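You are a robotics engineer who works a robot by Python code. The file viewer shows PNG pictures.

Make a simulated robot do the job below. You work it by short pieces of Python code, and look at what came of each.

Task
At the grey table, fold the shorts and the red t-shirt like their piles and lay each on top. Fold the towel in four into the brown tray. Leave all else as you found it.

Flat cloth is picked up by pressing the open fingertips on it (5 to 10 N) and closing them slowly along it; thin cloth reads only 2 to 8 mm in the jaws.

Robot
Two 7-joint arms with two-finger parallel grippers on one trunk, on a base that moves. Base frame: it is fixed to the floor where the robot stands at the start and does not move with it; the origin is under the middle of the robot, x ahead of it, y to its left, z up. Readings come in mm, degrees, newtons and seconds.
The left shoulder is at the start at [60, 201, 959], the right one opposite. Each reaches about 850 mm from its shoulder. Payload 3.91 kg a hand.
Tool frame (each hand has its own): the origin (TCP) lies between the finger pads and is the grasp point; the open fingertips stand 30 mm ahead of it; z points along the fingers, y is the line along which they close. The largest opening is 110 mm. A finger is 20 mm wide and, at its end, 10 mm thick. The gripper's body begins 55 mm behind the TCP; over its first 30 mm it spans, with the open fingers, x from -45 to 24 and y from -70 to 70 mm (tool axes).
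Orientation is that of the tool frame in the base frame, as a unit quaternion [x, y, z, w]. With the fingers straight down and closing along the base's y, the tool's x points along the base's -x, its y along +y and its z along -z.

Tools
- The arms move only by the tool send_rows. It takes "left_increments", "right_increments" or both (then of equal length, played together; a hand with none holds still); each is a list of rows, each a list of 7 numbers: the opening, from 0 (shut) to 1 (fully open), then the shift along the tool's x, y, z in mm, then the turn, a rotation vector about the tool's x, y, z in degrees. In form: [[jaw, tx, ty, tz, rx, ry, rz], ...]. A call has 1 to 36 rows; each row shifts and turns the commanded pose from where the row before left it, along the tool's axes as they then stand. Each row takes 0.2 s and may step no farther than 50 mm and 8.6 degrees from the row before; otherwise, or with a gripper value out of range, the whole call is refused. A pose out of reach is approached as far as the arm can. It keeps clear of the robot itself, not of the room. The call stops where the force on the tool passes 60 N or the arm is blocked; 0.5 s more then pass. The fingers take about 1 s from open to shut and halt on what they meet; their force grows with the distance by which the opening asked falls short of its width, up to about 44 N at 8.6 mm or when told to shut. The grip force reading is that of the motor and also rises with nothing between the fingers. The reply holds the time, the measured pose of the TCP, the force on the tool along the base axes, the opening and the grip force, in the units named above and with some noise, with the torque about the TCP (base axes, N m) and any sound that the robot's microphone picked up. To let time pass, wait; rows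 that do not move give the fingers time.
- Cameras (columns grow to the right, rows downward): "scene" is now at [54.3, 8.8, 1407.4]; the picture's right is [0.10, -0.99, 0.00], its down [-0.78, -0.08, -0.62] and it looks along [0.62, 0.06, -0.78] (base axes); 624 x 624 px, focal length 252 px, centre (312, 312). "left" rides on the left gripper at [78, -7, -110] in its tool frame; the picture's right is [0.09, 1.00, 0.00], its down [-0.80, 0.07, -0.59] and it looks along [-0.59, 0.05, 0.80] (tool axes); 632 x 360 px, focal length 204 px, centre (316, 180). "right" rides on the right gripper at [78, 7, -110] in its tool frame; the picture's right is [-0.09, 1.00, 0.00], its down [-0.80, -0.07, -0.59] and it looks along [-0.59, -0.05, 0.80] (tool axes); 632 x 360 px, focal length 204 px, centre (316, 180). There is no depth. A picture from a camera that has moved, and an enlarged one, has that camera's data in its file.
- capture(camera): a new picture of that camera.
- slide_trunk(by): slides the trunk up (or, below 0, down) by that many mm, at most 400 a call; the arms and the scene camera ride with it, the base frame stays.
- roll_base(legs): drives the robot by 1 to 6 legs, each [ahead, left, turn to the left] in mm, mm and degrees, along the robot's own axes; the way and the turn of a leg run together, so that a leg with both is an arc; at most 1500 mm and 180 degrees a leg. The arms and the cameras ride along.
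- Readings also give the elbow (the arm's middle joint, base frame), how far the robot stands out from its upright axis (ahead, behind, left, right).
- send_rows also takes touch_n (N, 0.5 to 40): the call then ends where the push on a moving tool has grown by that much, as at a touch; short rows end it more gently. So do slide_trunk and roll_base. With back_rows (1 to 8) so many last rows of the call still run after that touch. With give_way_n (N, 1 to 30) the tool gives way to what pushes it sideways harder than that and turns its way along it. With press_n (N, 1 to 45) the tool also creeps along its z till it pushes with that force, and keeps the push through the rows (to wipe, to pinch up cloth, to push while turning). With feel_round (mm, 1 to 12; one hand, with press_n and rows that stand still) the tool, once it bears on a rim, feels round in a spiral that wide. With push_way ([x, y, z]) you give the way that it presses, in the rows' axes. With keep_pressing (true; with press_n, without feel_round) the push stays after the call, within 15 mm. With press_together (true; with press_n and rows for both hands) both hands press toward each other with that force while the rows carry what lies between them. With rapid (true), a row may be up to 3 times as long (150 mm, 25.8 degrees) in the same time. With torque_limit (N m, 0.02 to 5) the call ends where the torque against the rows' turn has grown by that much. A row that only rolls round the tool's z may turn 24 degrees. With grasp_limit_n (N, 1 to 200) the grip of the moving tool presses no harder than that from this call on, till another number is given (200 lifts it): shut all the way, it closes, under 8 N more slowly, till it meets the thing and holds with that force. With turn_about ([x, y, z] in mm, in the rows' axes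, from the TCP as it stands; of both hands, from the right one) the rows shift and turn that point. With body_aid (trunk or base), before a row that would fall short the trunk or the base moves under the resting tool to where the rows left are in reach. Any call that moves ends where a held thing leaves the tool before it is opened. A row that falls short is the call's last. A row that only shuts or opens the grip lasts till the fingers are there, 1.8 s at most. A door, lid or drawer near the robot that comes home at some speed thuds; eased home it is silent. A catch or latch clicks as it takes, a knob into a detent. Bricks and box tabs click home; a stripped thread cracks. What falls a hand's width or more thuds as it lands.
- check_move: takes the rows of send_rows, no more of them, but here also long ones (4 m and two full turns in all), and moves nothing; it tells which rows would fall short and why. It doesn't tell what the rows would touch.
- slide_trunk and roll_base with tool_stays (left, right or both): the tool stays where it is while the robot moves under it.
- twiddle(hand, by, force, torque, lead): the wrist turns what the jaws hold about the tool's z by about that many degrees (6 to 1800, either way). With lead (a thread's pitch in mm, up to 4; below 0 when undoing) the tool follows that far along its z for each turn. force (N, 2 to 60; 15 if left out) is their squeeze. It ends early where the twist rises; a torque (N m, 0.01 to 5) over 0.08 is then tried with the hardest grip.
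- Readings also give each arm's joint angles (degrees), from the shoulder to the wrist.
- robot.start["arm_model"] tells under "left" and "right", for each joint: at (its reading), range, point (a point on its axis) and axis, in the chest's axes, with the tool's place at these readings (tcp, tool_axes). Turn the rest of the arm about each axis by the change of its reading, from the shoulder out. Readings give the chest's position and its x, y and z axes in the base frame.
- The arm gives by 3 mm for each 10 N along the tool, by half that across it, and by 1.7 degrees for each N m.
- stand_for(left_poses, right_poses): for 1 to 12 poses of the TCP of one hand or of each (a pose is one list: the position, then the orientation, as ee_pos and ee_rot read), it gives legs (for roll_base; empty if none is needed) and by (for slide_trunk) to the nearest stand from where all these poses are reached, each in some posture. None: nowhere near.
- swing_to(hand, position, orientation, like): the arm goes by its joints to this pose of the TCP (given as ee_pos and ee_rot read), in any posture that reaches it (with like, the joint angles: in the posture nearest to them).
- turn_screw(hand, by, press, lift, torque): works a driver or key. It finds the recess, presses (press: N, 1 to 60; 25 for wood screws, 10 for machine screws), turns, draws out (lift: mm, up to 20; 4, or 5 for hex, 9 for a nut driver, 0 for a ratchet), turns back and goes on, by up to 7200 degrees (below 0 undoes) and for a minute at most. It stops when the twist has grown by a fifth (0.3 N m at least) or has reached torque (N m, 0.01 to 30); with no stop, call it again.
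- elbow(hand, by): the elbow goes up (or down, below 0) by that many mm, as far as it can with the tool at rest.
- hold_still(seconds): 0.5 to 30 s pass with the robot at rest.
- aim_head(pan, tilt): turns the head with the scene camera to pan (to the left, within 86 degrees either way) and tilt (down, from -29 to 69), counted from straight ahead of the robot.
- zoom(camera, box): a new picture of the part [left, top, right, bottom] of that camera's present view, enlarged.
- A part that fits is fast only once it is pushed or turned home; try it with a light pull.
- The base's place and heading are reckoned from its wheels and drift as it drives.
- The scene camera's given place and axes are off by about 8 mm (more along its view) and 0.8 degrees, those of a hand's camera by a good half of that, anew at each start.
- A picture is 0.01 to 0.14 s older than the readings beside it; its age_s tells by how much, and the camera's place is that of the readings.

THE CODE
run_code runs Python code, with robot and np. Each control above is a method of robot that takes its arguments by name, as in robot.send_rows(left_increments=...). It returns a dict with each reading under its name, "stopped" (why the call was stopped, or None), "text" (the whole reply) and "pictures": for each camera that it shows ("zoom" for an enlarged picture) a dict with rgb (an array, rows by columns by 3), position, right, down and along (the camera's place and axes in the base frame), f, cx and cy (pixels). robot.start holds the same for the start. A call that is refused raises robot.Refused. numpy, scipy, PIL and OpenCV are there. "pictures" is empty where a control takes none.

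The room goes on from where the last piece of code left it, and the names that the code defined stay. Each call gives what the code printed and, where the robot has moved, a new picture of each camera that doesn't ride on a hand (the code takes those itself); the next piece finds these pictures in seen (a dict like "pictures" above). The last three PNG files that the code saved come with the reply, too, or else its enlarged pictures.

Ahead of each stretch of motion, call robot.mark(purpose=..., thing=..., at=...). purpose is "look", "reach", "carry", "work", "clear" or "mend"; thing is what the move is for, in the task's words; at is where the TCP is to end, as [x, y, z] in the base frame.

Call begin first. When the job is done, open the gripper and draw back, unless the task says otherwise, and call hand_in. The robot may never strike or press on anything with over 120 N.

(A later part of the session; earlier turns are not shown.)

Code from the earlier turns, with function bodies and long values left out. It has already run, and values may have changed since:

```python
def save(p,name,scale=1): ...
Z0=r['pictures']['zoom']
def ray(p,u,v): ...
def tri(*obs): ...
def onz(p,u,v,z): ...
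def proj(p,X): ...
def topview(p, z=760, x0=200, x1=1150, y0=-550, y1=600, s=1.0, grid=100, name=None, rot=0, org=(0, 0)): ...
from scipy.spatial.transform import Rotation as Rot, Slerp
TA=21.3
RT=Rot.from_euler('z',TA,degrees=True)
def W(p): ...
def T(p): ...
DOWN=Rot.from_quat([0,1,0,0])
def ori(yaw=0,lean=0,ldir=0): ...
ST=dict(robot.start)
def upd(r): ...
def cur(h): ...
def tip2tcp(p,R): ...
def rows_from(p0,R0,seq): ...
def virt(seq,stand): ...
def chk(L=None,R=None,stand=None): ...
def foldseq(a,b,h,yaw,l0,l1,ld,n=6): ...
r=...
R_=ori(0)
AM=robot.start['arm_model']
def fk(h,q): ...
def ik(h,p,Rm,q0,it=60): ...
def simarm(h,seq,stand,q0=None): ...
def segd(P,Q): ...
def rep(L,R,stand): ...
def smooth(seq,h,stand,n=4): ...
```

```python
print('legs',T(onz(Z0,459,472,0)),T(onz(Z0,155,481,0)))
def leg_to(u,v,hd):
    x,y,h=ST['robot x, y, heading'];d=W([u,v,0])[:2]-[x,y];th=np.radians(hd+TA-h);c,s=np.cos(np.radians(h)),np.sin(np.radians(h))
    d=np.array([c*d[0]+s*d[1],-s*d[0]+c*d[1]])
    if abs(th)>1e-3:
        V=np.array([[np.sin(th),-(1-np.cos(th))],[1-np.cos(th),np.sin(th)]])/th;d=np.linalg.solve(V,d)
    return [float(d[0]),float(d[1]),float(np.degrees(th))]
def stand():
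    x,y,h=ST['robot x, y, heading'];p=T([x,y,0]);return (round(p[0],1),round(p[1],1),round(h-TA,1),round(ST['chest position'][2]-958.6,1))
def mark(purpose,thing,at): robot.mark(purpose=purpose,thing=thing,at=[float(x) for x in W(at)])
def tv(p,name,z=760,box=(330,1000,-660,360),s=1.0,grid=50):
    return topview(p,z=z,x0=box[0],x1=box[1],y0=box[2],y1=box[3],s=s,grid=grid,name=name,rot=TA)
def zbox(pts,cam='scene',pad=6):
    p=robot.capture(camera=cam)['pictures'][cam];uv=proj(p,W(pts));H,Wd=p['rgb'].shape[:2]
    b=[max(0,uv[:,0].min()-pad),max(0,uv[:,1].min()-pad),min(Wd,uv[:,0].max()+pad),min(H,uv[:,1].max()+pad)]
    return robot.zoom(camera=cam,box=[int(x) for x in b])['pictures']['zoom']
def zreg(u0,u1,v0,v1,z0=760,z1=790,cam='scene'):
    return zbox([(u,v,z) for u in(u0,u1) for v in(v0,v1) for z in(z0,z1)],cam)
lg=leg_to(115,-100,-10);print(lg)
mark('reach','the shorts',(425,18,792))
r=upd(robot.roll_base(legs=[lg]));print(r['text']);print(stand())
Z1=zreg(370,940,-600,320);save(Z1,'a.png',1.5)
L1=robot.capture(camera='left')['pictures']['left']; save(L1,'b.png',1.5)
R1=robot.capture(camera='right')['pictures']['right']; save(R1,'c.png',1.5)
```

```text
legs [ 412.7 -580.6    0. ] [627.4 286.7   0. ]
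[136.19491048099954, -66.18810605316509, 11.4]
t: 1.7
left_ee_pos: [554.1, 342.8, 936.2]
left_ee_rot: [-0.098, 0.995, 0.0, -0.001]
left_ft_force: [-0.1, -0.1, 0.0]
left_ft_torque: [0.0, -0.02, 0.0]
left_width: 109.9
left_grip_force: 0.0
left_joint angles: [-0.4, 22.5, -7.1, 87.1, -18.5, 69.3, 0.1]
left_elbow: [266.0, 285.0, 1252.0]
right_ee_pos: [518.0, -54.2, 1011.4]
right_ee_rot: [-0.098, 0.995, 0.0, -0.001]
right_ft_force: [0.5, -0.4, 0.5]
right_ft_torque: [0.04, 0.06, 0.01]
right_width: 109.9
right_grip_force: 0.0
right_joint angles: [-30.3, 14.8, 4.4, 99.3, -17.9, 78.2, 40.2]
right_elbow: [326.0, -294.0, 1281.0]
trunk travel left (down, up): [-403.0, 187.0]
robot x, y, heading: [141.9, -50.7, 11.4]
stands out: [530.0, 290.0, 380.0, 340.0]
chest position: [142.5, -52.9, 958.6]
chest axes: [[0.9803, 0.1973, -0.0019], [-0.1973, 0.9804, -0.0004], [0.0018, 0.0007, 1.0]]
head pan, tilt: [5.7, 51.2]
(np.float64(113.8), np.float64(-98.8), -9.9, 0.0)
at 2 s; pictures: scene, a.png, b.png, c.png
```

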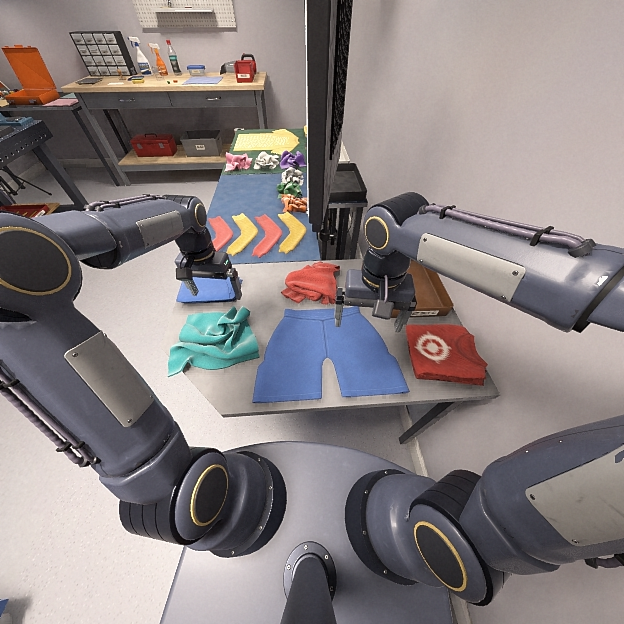

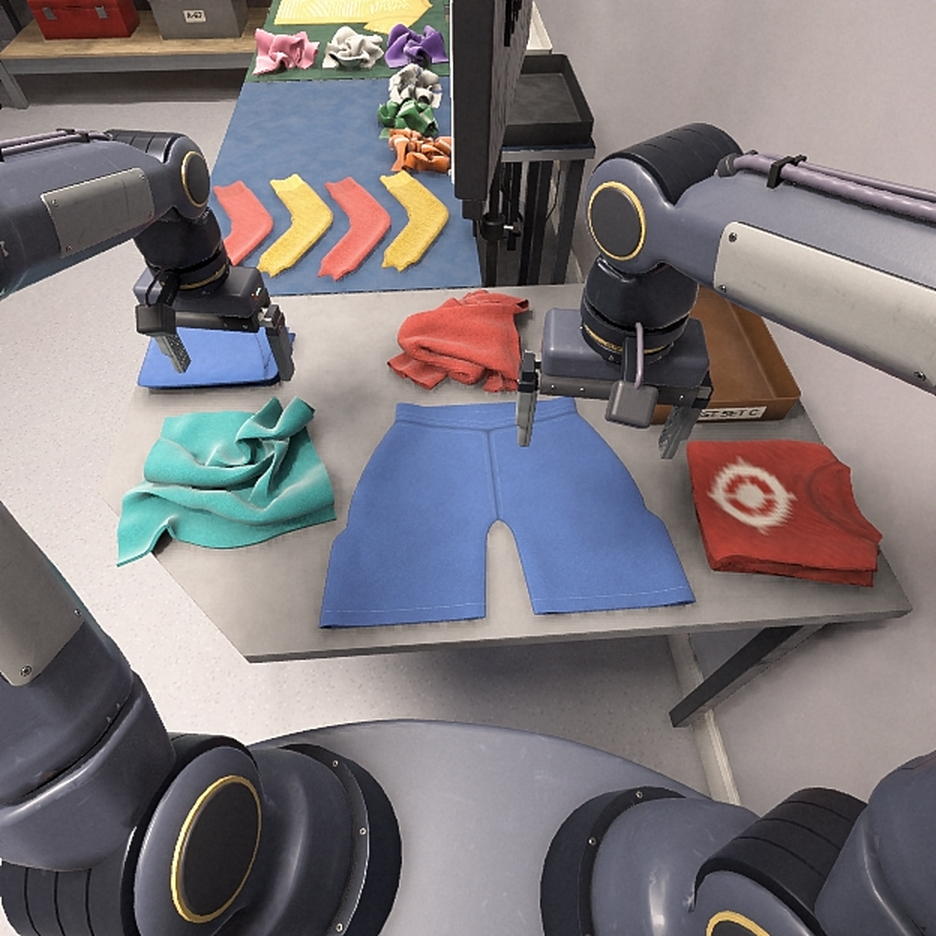

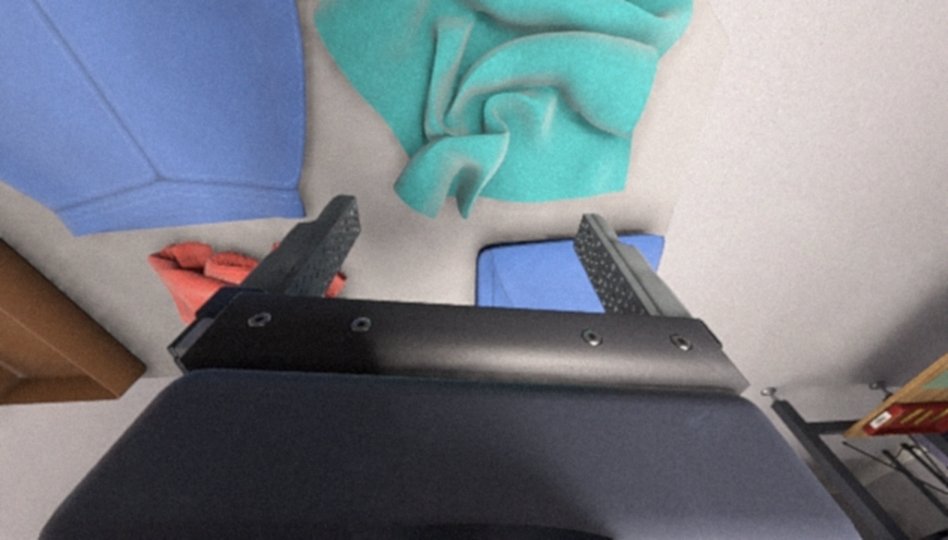

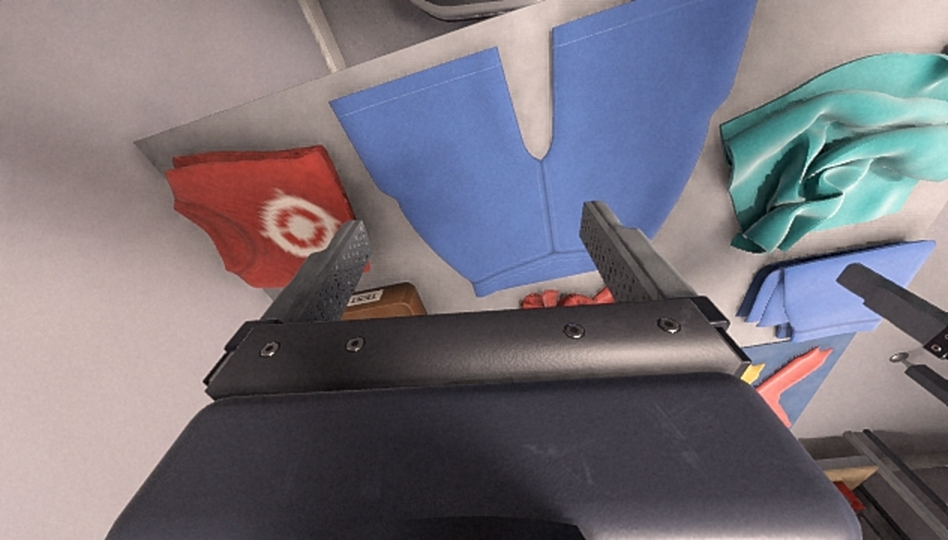

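```python
tv(Z1,'a.png',z=762,s=1.2)
PT0=zreg(400,610,-620,-390);save(PT0,'b.png',1.5)
PS0=zreg(740,930,100,330,cam='right');save(PS0,'c.png',1.8)
```

```text
at 2 s; pictures: a.png, b.png, c.png
```

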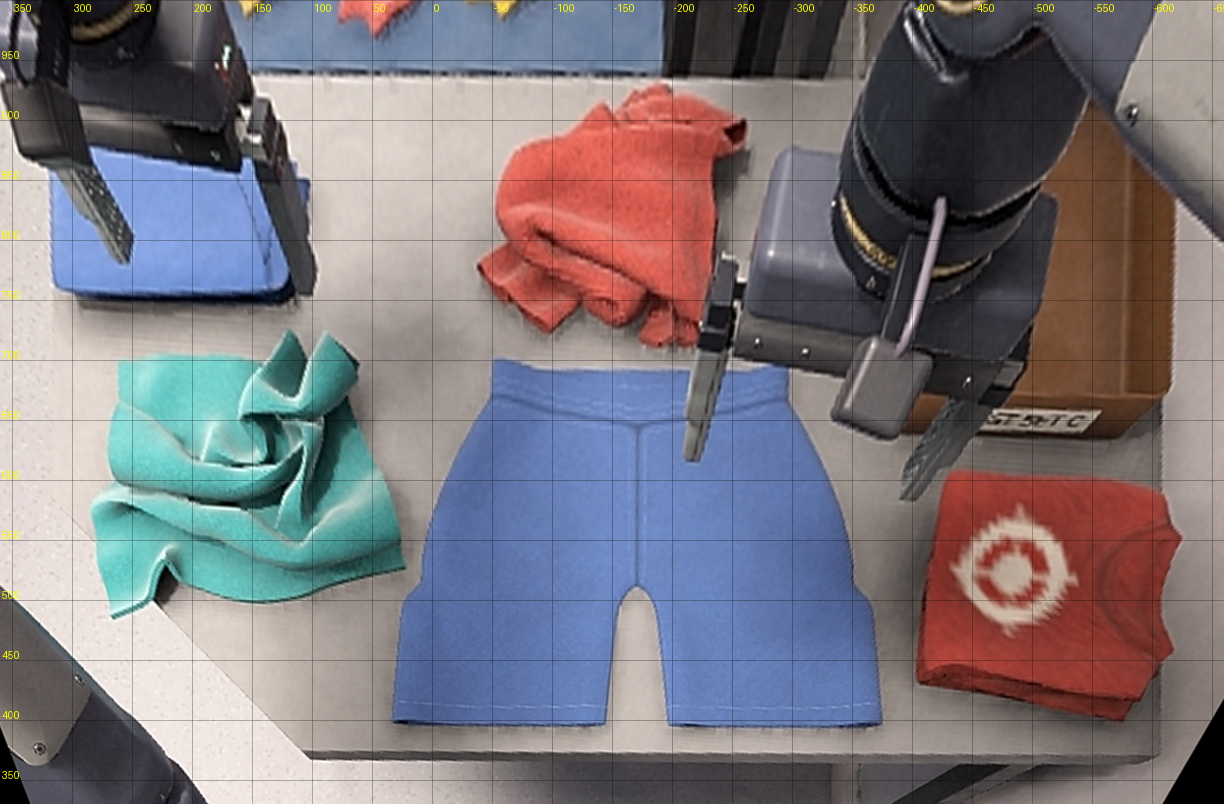

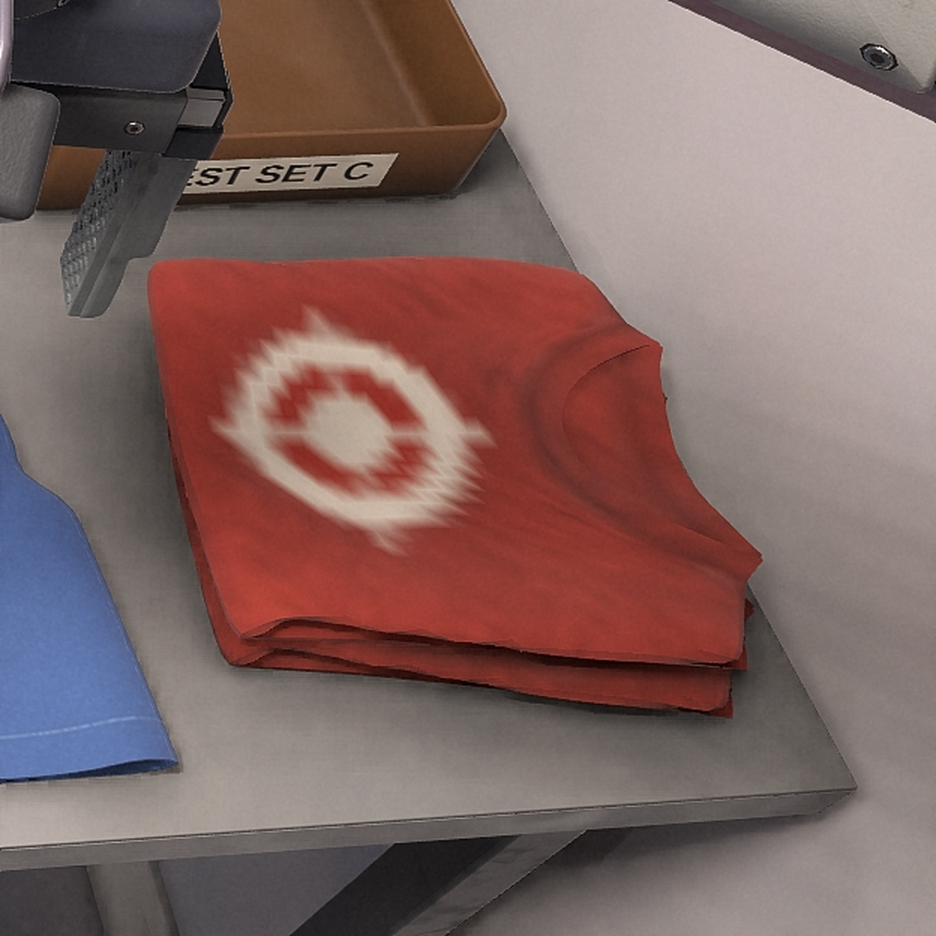

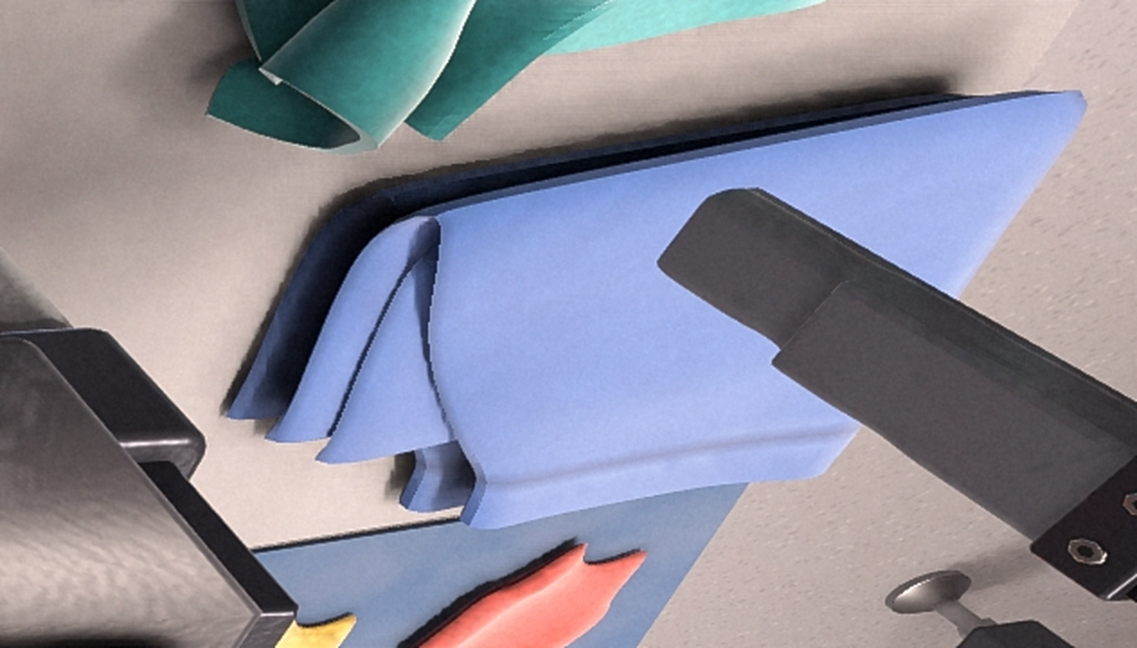

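```python
from scipy.interpolate import PchipInterpolator, CubicSpline
JAW={'left':1.0,'right':1.0}
def curtip(h):
    p,R=cur(h);return p+R.apply([0,0,30]),R
def curve(h,wps,ts=None,start=None):
    """wps: list of (fingertip position, R, opening in mm or None) -> function s->(tcp,R,jaw)"""
    p0,R0=curtip(h) if start is None else start[:2]
    P=[p0]+[np.array(w[0],float) for w in wps];Rs=[R0]+[w[1] for w in wps];J=[JAW[h]*110 if start is None else start[2]]
    for w in wps: J.append(J[-1] if w[2] is None else w[2])
    if ts is None:
        d=[max(np.linalg.norm(P[i+1]-P[i]),4*np.degrees((Rs[i].inv()*Rs[i+1]).magnitude()),1) for i in range(len(wps))]
        ts=np.cumsum(d)/np.sum(d)
    ts=np.r_[0,ts]
    f=PchipInterpolator(ts,np.array(P));sl=Slerp(ts,Rot.concatenate(Rs))
    def g(s):
        s=float(np.clip(s,0,ts[-1]));R=sl(s)
        return tip2tcp(f(s),R),R,float(np.interp(s,ts,J))/110
    return g
def sample(gs,vmax=45,wmax=8,nmin=2):
    S=np.linspace(0,1,201);cost=np.full(200,1e-4)
    for g in gs:
        q=[g(s) for s in S]
        c=[max(np.linalg.norm(q[i+1][0]-q[i][0])/vmax,np.degrees((q[i][1].inv()*q[i+1][1]).magnitude())/wmax) for i in range(200)]
        cost=np.maximum(cost,c)
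    C=np.r_[0,np.cumsum(cost)];n=max(nmin,int(np.ceil(C[-1]+1.0)))
    w=np.ones(n);w[0]=.55;w[-1]=.45
    ss=np.interp(np.cumsum(w)/w.sum()*C[-1],C,S)
    return [[g(s) for s in ss] for g in gs]
def plan(L=None,R=None,ts=None,vmax=45,wmax=8,nmin=2):
    hs=[(h,w) for h,w in(('left',L),('right',R)) if w is not None]
    sq=sample([w if callable(w) else curve(h,w,ts) for h,w in hs],vmax,wmax,nmin)
    return {h:s for (h,w),s in zip(hs,sq)}
def check(pl):
    kw={}
    for h,s in pl.items():
        k=int(np.ceil(len(s)/36));s2=s[::-1][::k][::-1]
        kw[h+'_increments']=rows_from(*cur(h),s2)
    return robot.check_move(**kw)['text']
def state():
    for h in('left','right'):
        p,R=curtip(h);print(h,'tip',p,'dir',np.round(R.apply([0,0,1]),2).tolist(),'w',ST[h+'_width'],'gf',ST[h+'_grip_force'],'F',T(ST[h+'_ft_force']),'elbow',T(ST[h+'_elbow']),'q',ST[h+'_joint angles'])
    print('t',ST['t'],'stand',[float(x) for x in stand()])
def run(pl,force=False,quiet=False,**kw):
    if not force:
        c=check(pl)
        if 'every row is in reach' not in c or 'short' in c: raise RuntimeError(c)
    rows={h:rows_from(*cur(h),s) for h,s in pl.items()};n=len(next(iter(rows.values())))
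    for i in range(0,n,36):
        r=upd(robot.send_rows(**{h+'_increments':x[i:i+36] for h,x in rows.items()},**kw))
        if r['stopped']: print('STOPPED',r['stopped']);break
    for h,s in pl.items(): JAW[h]=s[-1][2]
    ex=[l for l in r['text'].split('\n') if not l.startswith(('t:','left_','right_','trunk travel','robot x','stands out','chest','head pan'))]
    if ex: print(ex)
    if not quiet: state()
    return r
def cam(c): return robot.capture(camera=c)['pictures'][c]
RL=ori(90,35,-90);RR=ori(-90)
pl=plan(L=[((668,-45,850),RL,46),((667,-68,792),RL,46)],R=[((438,-20,860),RR,46),((436,17,787),RR,46)],ts=[.8,1])
print(len(pl['left']),check(pl))
mark('reach','the shorts',(436,17,817))
run(pl)
L2=cam('left');R2=cam('right');save(L2,'a.png',1.5);save(R2,'b.png',1.5)
PS1=zreg(740,930,100,330);save(PS1,'c.png',1.5)
```

```text
16 every row is in reach
["left joints allow a turn about the tool's z of: [310.0, -110.0]", "right joints allow a turn about the tool's z of: [60.0, -360.0]"]
left tip [665.8 -68.  793.6] dir [-0.0, -0.58, -0.82] w 46.1 gf 0.0 F [ 0.2 -0.1  0.3] elbow [ 441.8  128.3 1197. ] q [-1.2, 41.9, -10.2, 89.9, 30.0, 48.4, 72.5]
right tip [435.2  17.2 788. ] dir [-0.0, 0.0, -1.0] w 46.1 gf 0.0 F [-0.  -0.6  0.4] elbow [ 293.3 -175.5 1226. ] q [-61.3, 54.4, -5.4, 93.5, -8.1, 49.4, 143.7]
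t 6.1 stand [113.8, -98.9, -9.9, 0.0]
at 6 s; pictures: scene, a.png, b.png, c.png
```

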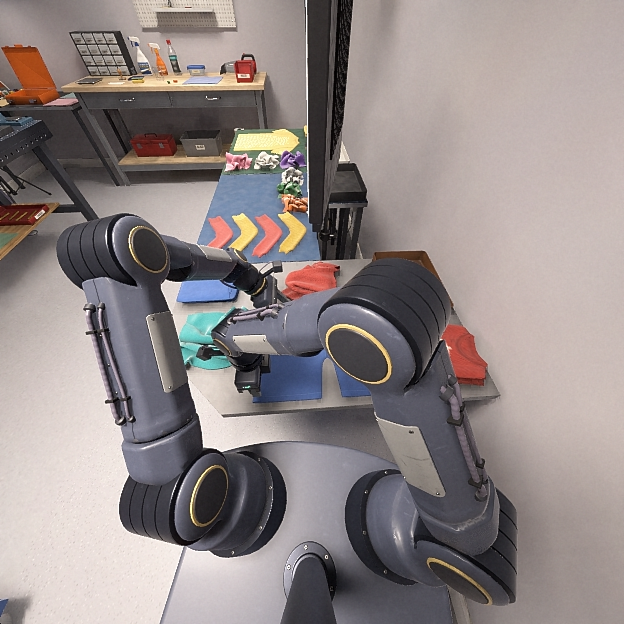

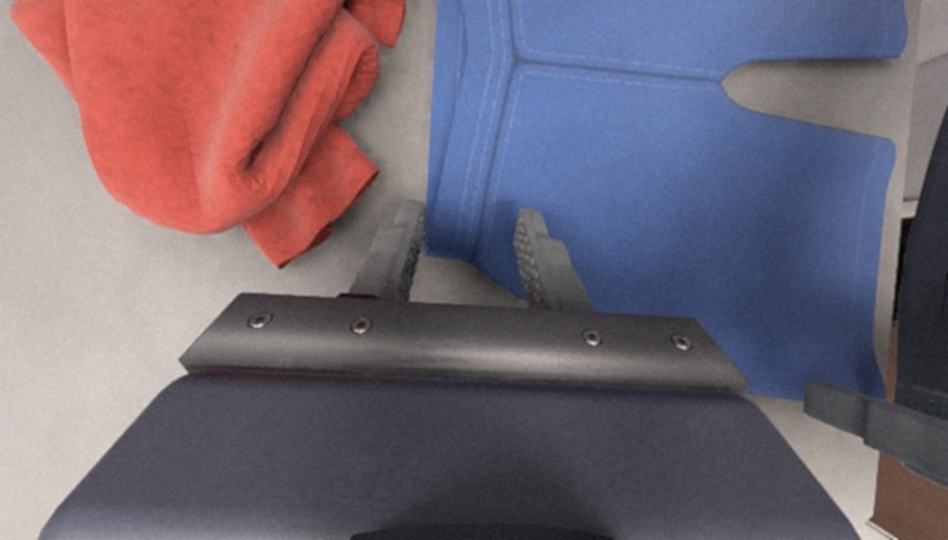

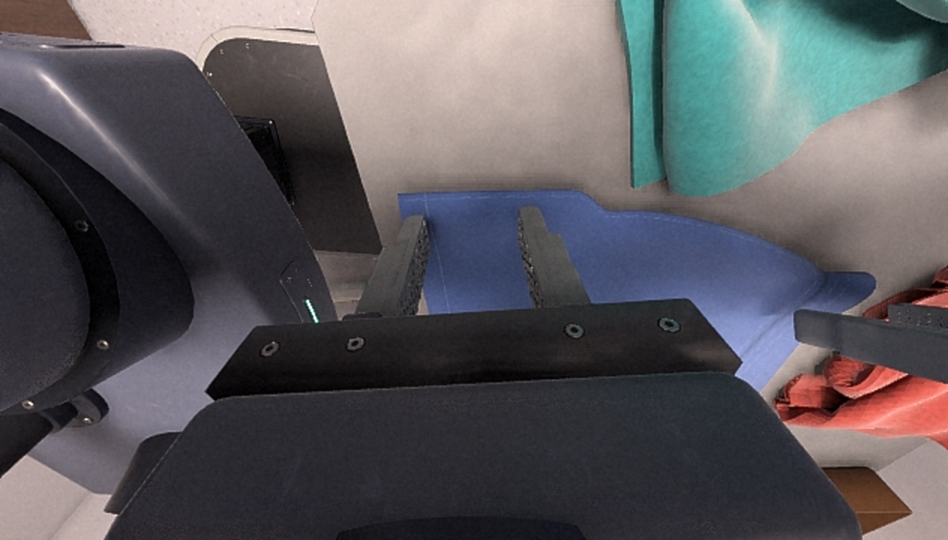

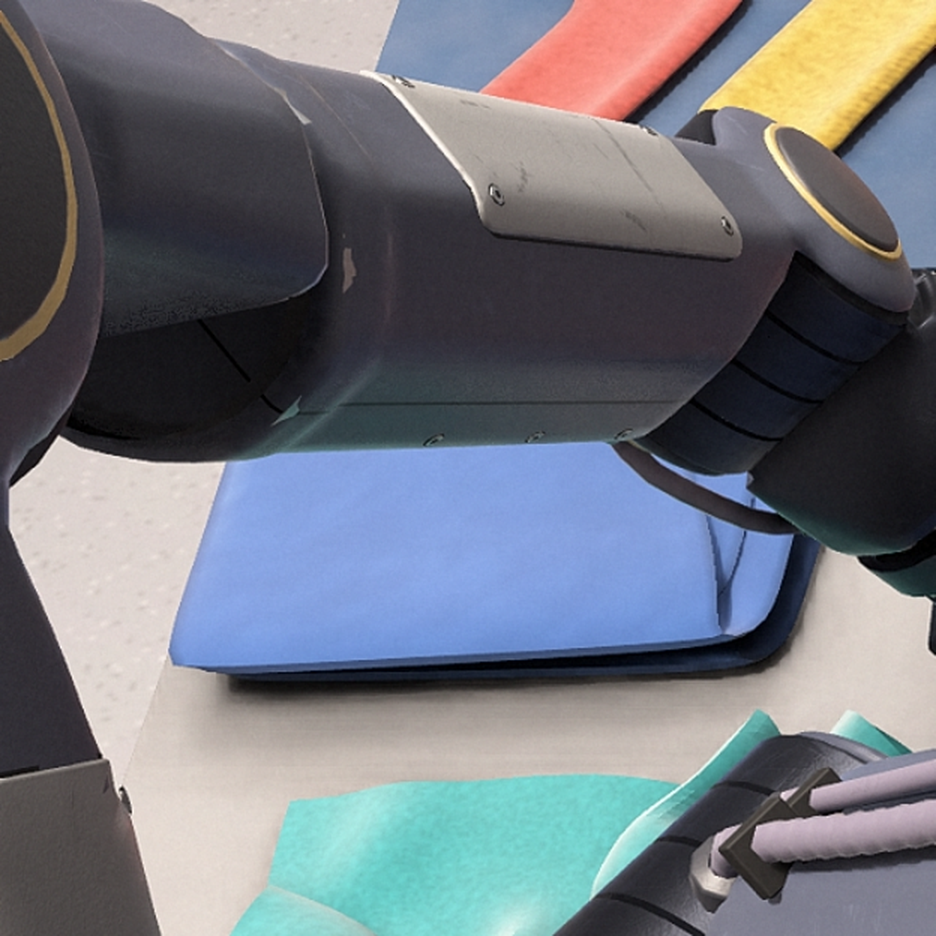

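```python
tv(L2,'a.png',z=764,box=(560,760,-200,20),s=4,grid=20);tv(R2,'b.png',z=764,box=(340,580,-60,120),s=4,grid=20)
for n,a,b in[('waist',(L2,426/1.5,253/1.5),(Z1,397/1.5,404/1.5)),('hem',(R2,399/1.5,194/1.5),(Z1,320/1.5,627/1.5)),('crotch',(L2,720/1.5,83/1.5),(Z1,499/1.5,519/1.5))]:
    x,e=tri(a,b);print(n,T(x),e)
x,e=tri((L2,720/1.5,83/1.5),(R1,541/1.5,160/1.5));print(T(x),e)
```

```text
waist [691.6 -53.8 772.1] [1.6, 1.6]
hem [395.6  31.6 768.8] [1.2, 1.2]
crotch [ 513.8 -174.2  762.4] [2.6, 2.6]
[ 512.6 -174.6  762.3] [3.0, 3.0]
at 6 s; pictures: a.png, b.png
```

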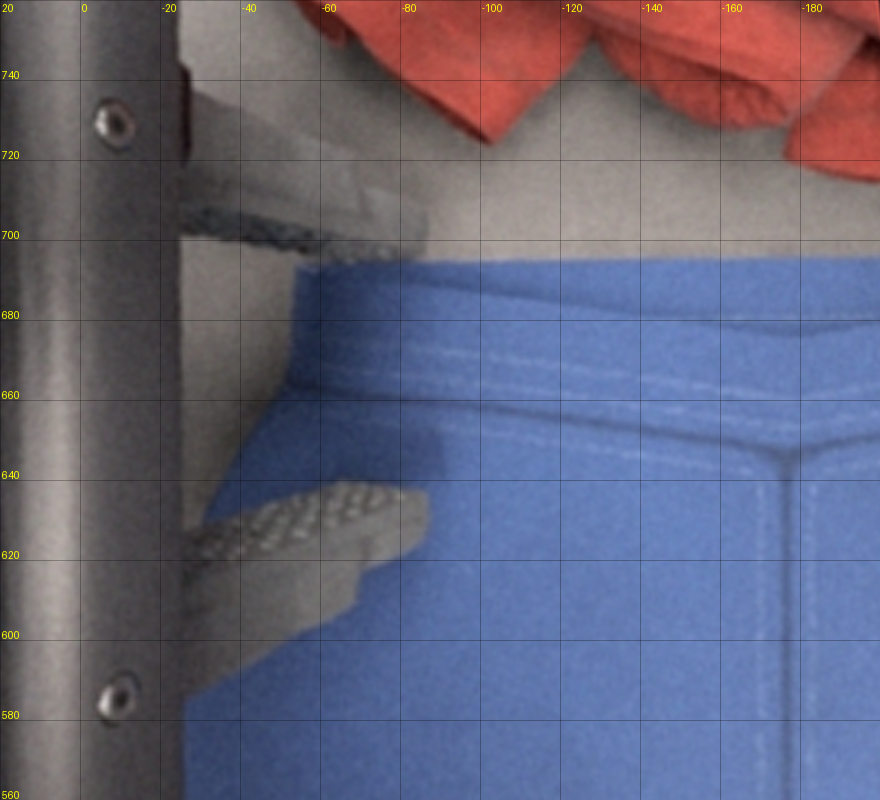

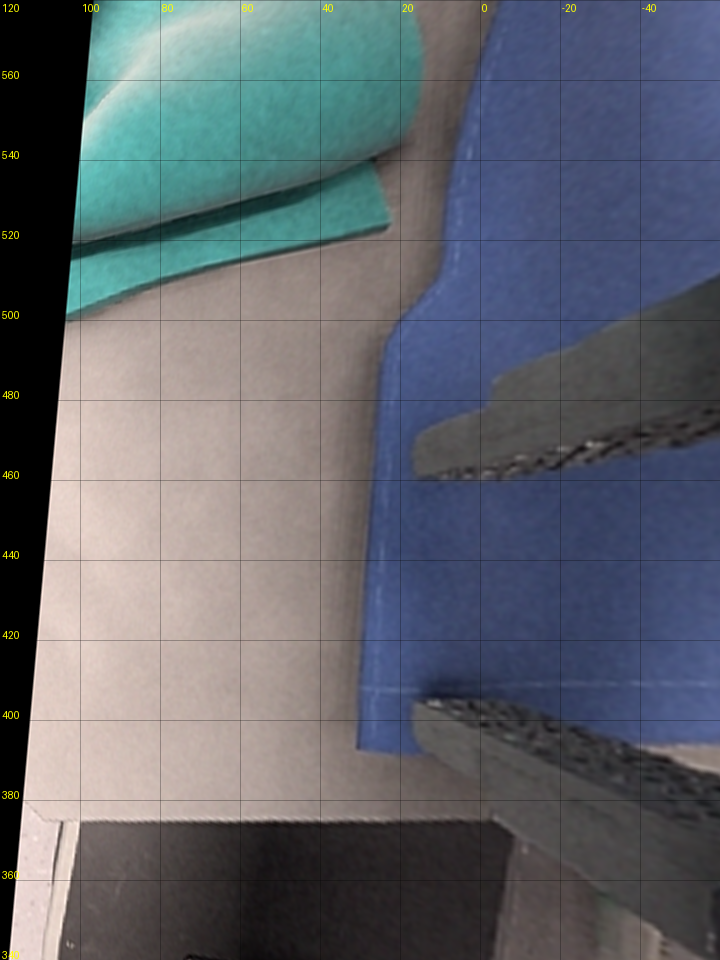

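```python
pl=plan(L=[((660,-68,760),RL,46)],R=[((432,17,755),RR,46)],vmax=5)
mark('reach','the shorts',(432,17,792))
r=run(pl,touch_n=4)
print(r['text'])
```

```text
STOPPED stopped in row 8 (right hand): the force on the tool changed by as much as was asked; the commanded pose now lies on the row's line, as far along as the tool got
["left joints allow a turn about the tool's z of: [310.0, -120.0]", "right joints allow a turn about the tool's z of: [70.0, -360.0]", "stopped in row 8 (right hand): the force on the tool changed by as much as was asked; the commanded pose now lies on the row's line, as far along as the tool got"]
left tip [661.9 -67.9 769.2] dir [-0.0, -0.58, -0.82] w 46.1 gf 0.1 F [ 0.5 -0.6  2.1] elbow [ 452.3  130.6 1186.1] q [0.5, 44.1, -9.2, 91.1, 31.2, 45.4, 69.6]
right tip [432.7  16.9 763.4] dir [0.0, -0.0, -1.0] w 46.1 gf 0.1 F [0.7 0.2 2.3] elbow [ 298.6 -164.7 1217. ] q [-61.6, 57.0, -6.0, 94.7, -8.1, 45.6, 144.1]
t 8.1 stand [113.8, -98.9, -9.9, -0.2]
t: 8.1
left_ee_pos: [635.1, 193.3, 793.7]
left_ee_rot: [0.786, -0.538, 0.25, 0.171]
left_ft_force: [0.7, -0.4, 2.1]
left_ft_torque: [0.01, 0.04, -0.07]
left_width: 46.1
left_grip_force: 0.1
left_joint angles: [0.5, 44.1, -9.2, 91.1, 31.2, 45.4, 69.6]
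left_elbow: [374.0, 286.0, 1186.1]
right_ee_pos: [396.9, 172.9, 793.4]
right_ee_rot: [0.564, 0.826, 0.001, 0.001]
right_ft_force: [0.6, 0.4, 2.3]
right_ft_torque: [-0.02, 0.08, 0.01]
right_width: 46.1
right_grip_force: 0.1
right_joint angles: [-61.6, 57.0, -6.0, 94.7, -8.1, 45.6, 144.1]
right_elbow: [338.0, -45.0, 1217.0]
left joints allow a turn about the tool's z of: [310.0, -120.0]
right joints allow a turn about the tool's z of: [70.0, -360.0]
trunk travel left (down, up): [-403.0, 187.0]
robot x, y, heading: [141.9, -50.8, 11.4]
stands out: [590.0, 290.0, 350.0, 300.0]
chest position: [142.2, -52.4, 958.4]
chest axes: [[0.9804, 0.1972, -0.0017], [-0.1972, 0.9804, -0.0011], [0.0015, 0.0014, 1.0]]
head pan, tilt: [5.7, 51.3]
stopped in row 8 (right hand): the force on the tool changed by as much as was asked; the commanded pose now lies on the row's line, as far along as the tool got
at 8 s; pictures: scene
```

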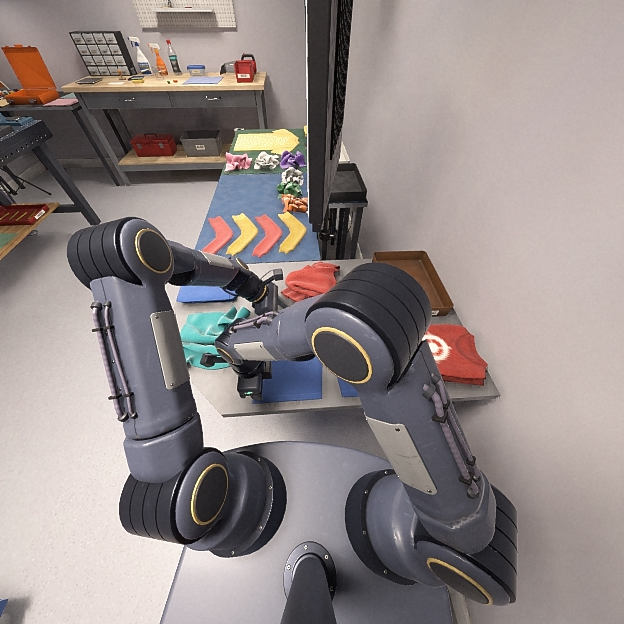

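```python
def pinch(shifts,press=7,n=8,pre=4,post=2,**kw):
    pl={}
    for h,d in shifts.items():
        p,R=cur(h);j=JAW[h];s=[(p,R,j)]*pre
        for k in range(1,n+1): s.append((p+np.array(d,float)*k/n,R,j*(1-k/n)))
        s+=[s[-1]]*post;pl[h]=s
    return run(pl,force=True,press_n=press,**kw)
mark('work','the shorts',(448,17,793))
r=pinch({'left':(-16,0,0),'right':(16,0,0)})
save(zreg(600,720,-110,-10,cam='left'),'a.png',1.5);save(zreg(380,500,-30,70,cam='right'),'b.png',1.5)
```

```text
["left joints allow a turn about the tool's z of: [310.0, -120.0]", "right joints allow a turn about the tool's z of: [70.0, -350.0]"]
left tip [647.1 -70.6 768.3] dir [0.01, -0.58, -0.82] w 8.4 gf 36.7 F [ 2.2 -0.4  8.6] elbow [ 445.5  132.2 1192. ] q [0.3, 42.6, -8.7, 95.0, 32.0, 42.7, 68.9]
right tip [448.   17.2 762.9] dir [-0.0, -0.0, -1.0] w 8.4 gf 16.1 F [-1.7 -0.6  7. ] elbow [ 307.5 -163.9 1211. ] q [-59.9, 58.3, -6.1, 91.8, -8.1, 47.1, 142.4]
t 11.1 stand [113.8, -98.9, -9.9, 0.1]
at 11 s; pictures: scene, a.png, b.png
```

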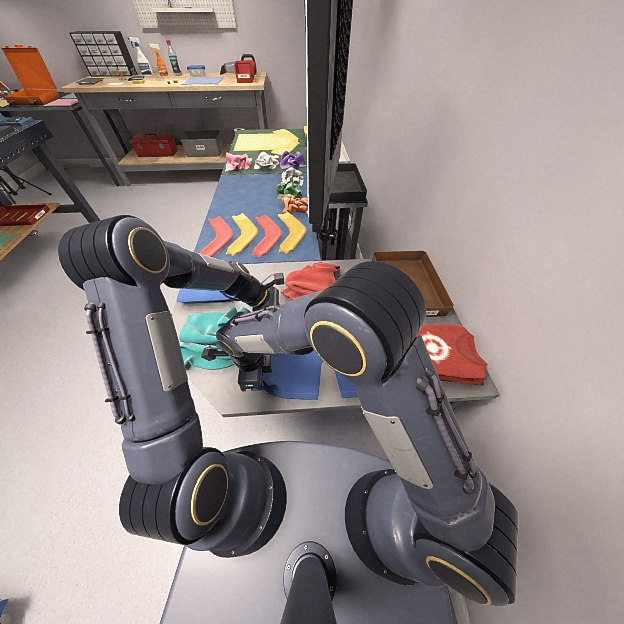

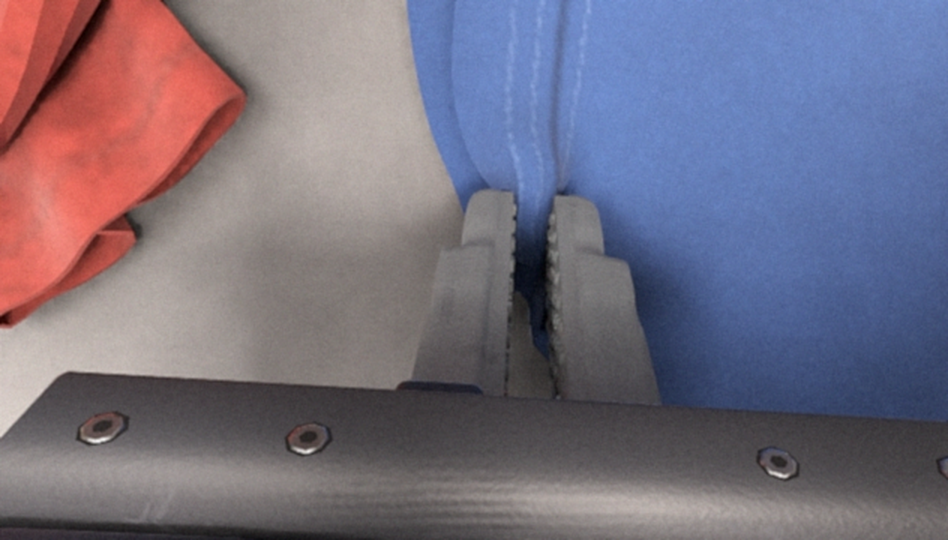

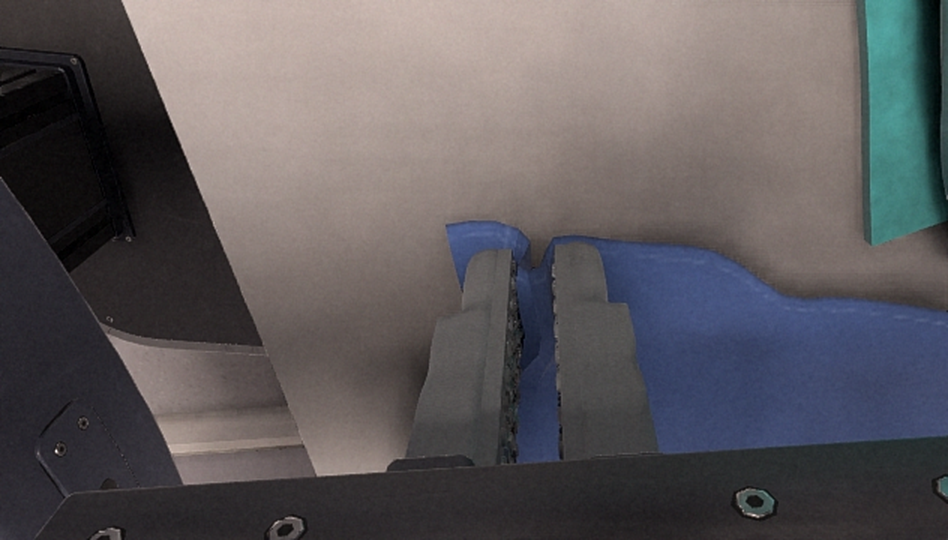

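```python
def arc(h,b,H,R1,s0=None):
    a,R0=curtip(h) if s0 is None else s0;b=np.array(b,float);sl=Slerp([0,1],Rot.concatenate([R0,R1]))
    def g(s):
        R=sl(float(np.clip(s,0,1)));k=(1-np.cos(np.pi*s))/2
        k=.85*k+.15*s
        return tip2tcp(a+(b-a)*k+[0,0,H*np.sin(np.pi*s)],R),R,0.0
    return g
def model(pl,st=None):
    st=st or stand();o={}
    for h,s in pl.items():
        a=simarm(h,s,st);o[h]=a
        print(h,'ikerr',round(max(x[1] for x in a)),'min elbow v',round(min(x[2][1,1] for x in a)),'min wrist v',round(min(x[2][2,1] for x in a)),'q end',a[-1][0])
    return o
pl=plan(L=arc('left',(648,-272,790),88,ori(90,-8,-90)),R=arc('right',(448,-350,800),160,ori(-90,-35,-90)),vmax=32)
print(len(pl['left']),check(pl));model(pl)
mark('work','the shorts',(448,-367,825))
run(pl)
save(cam('left'),'a.png',1.5);save(cam('right'),'b.png',1.5);save(zreg(370,720,-400,-120),'c.png',1.5)
```

```text
19 every row is in reach
left ikerr 0 min elbow v -126 min wrist v -305 q end [-42.8  74.6 -28.8  47.4   4.8  76.8 128.7]
right ikerr 0 min elbow v -445 min wrist v -485 q end [  3.9  26.1 -15.9 112.9  23.1  54.6  46.7]
["left joints allow a turn about the tool's z of: [320.0, -50.0]", "right joints allow a turn about the tool's z of: [160.0, -300.0]"]
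left tip [ 645.6 -271.8  785.7] dir [-0.0, 0.14, -0.99] w 7.8 gf 35.8 F [-0.9 -0.6  0.1] elbow [ 408.4 -128.1 1123. ] q [-43.2, 73.9, -29.1, 49.4, 4.8, 75.6, 128.3]
right tip [ 448.6 -350.5  797.9] dir [0.01, 0.57, -0.82] w 3.2 gf 44.2 F [0.5 0.7 0.8] elbow [ 262.4 -444.7 1242. ] q [2.9, 26.0, -16.7, 113.6, 23.9, 53.8, 46.0]
t 16.5 stand [113.8, -98.9, -9.9, 0.0]
at 16 s; pictures: scene, a.png, b.png, c.png
```

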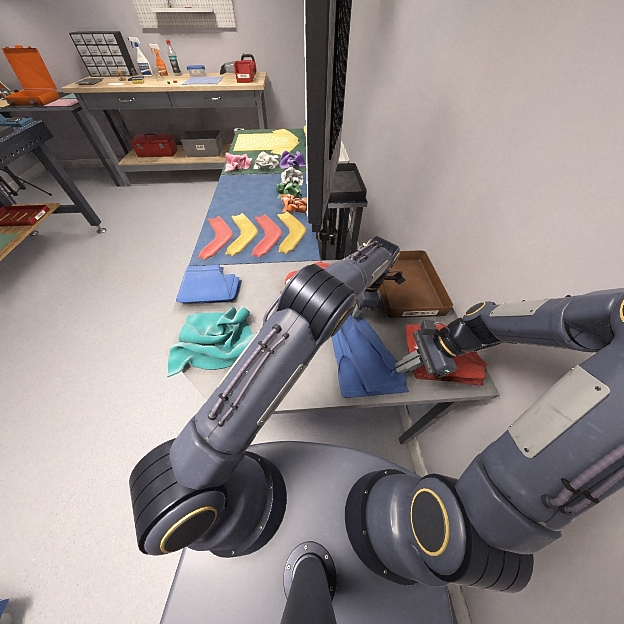

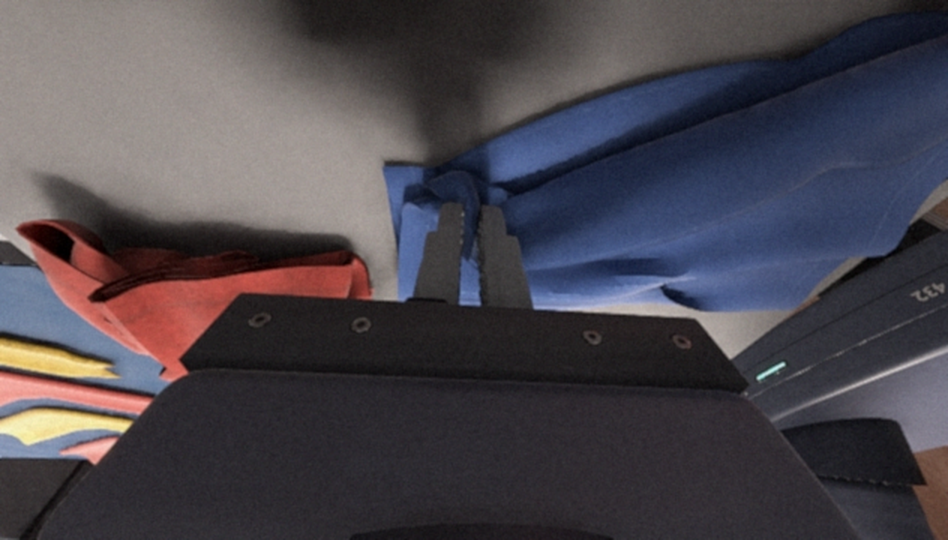

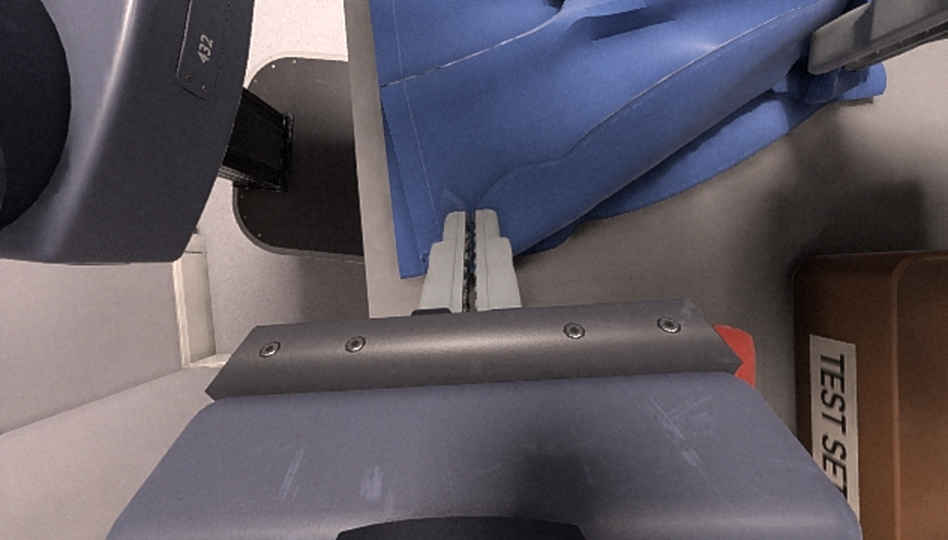

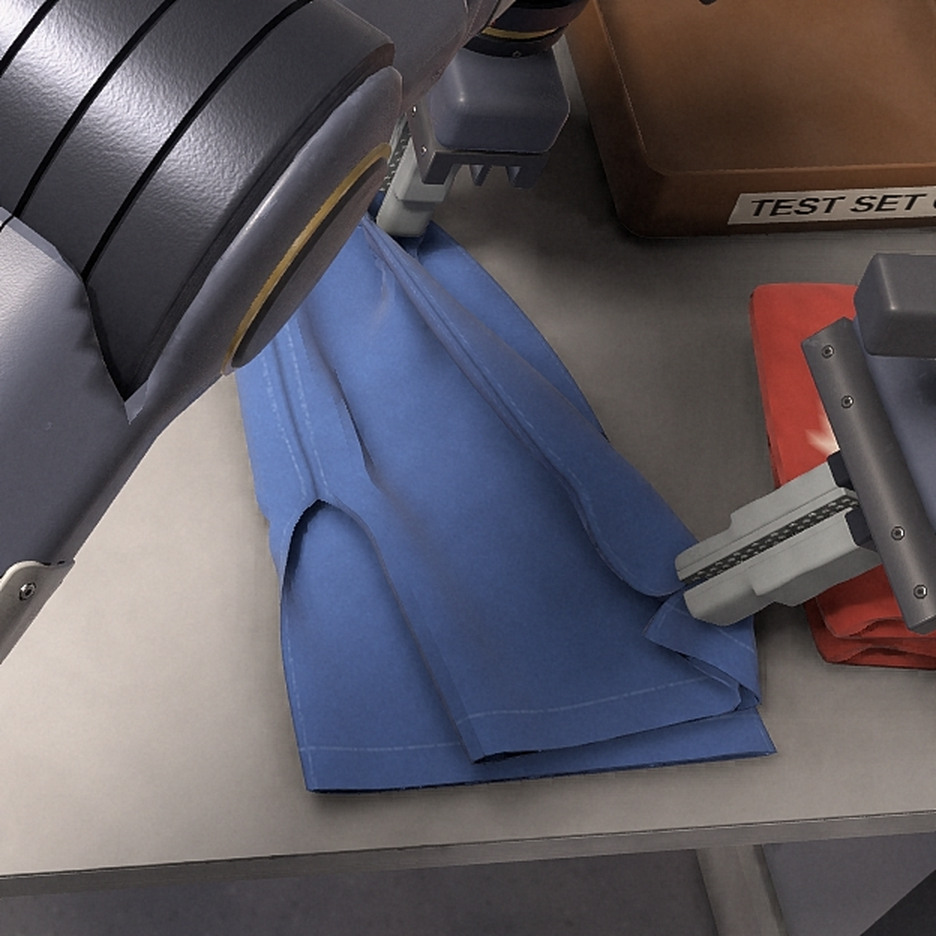

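```python
Za=zreg(370,720,-400,-120);tv(Za,'a.png',z=768,box=(360,720,-420,-120),s=2.6,grid=20)
Ra=cam('right');tv(Ra,'b.png',z=768,box=(360,720,-420,-120),s=2.6,grid=20)
PS2=zreg(740,930,100,330);save(PS2,'c.png',1.5)
```

```text
at 16 s; pictures: a.png, b.png, c.png
```

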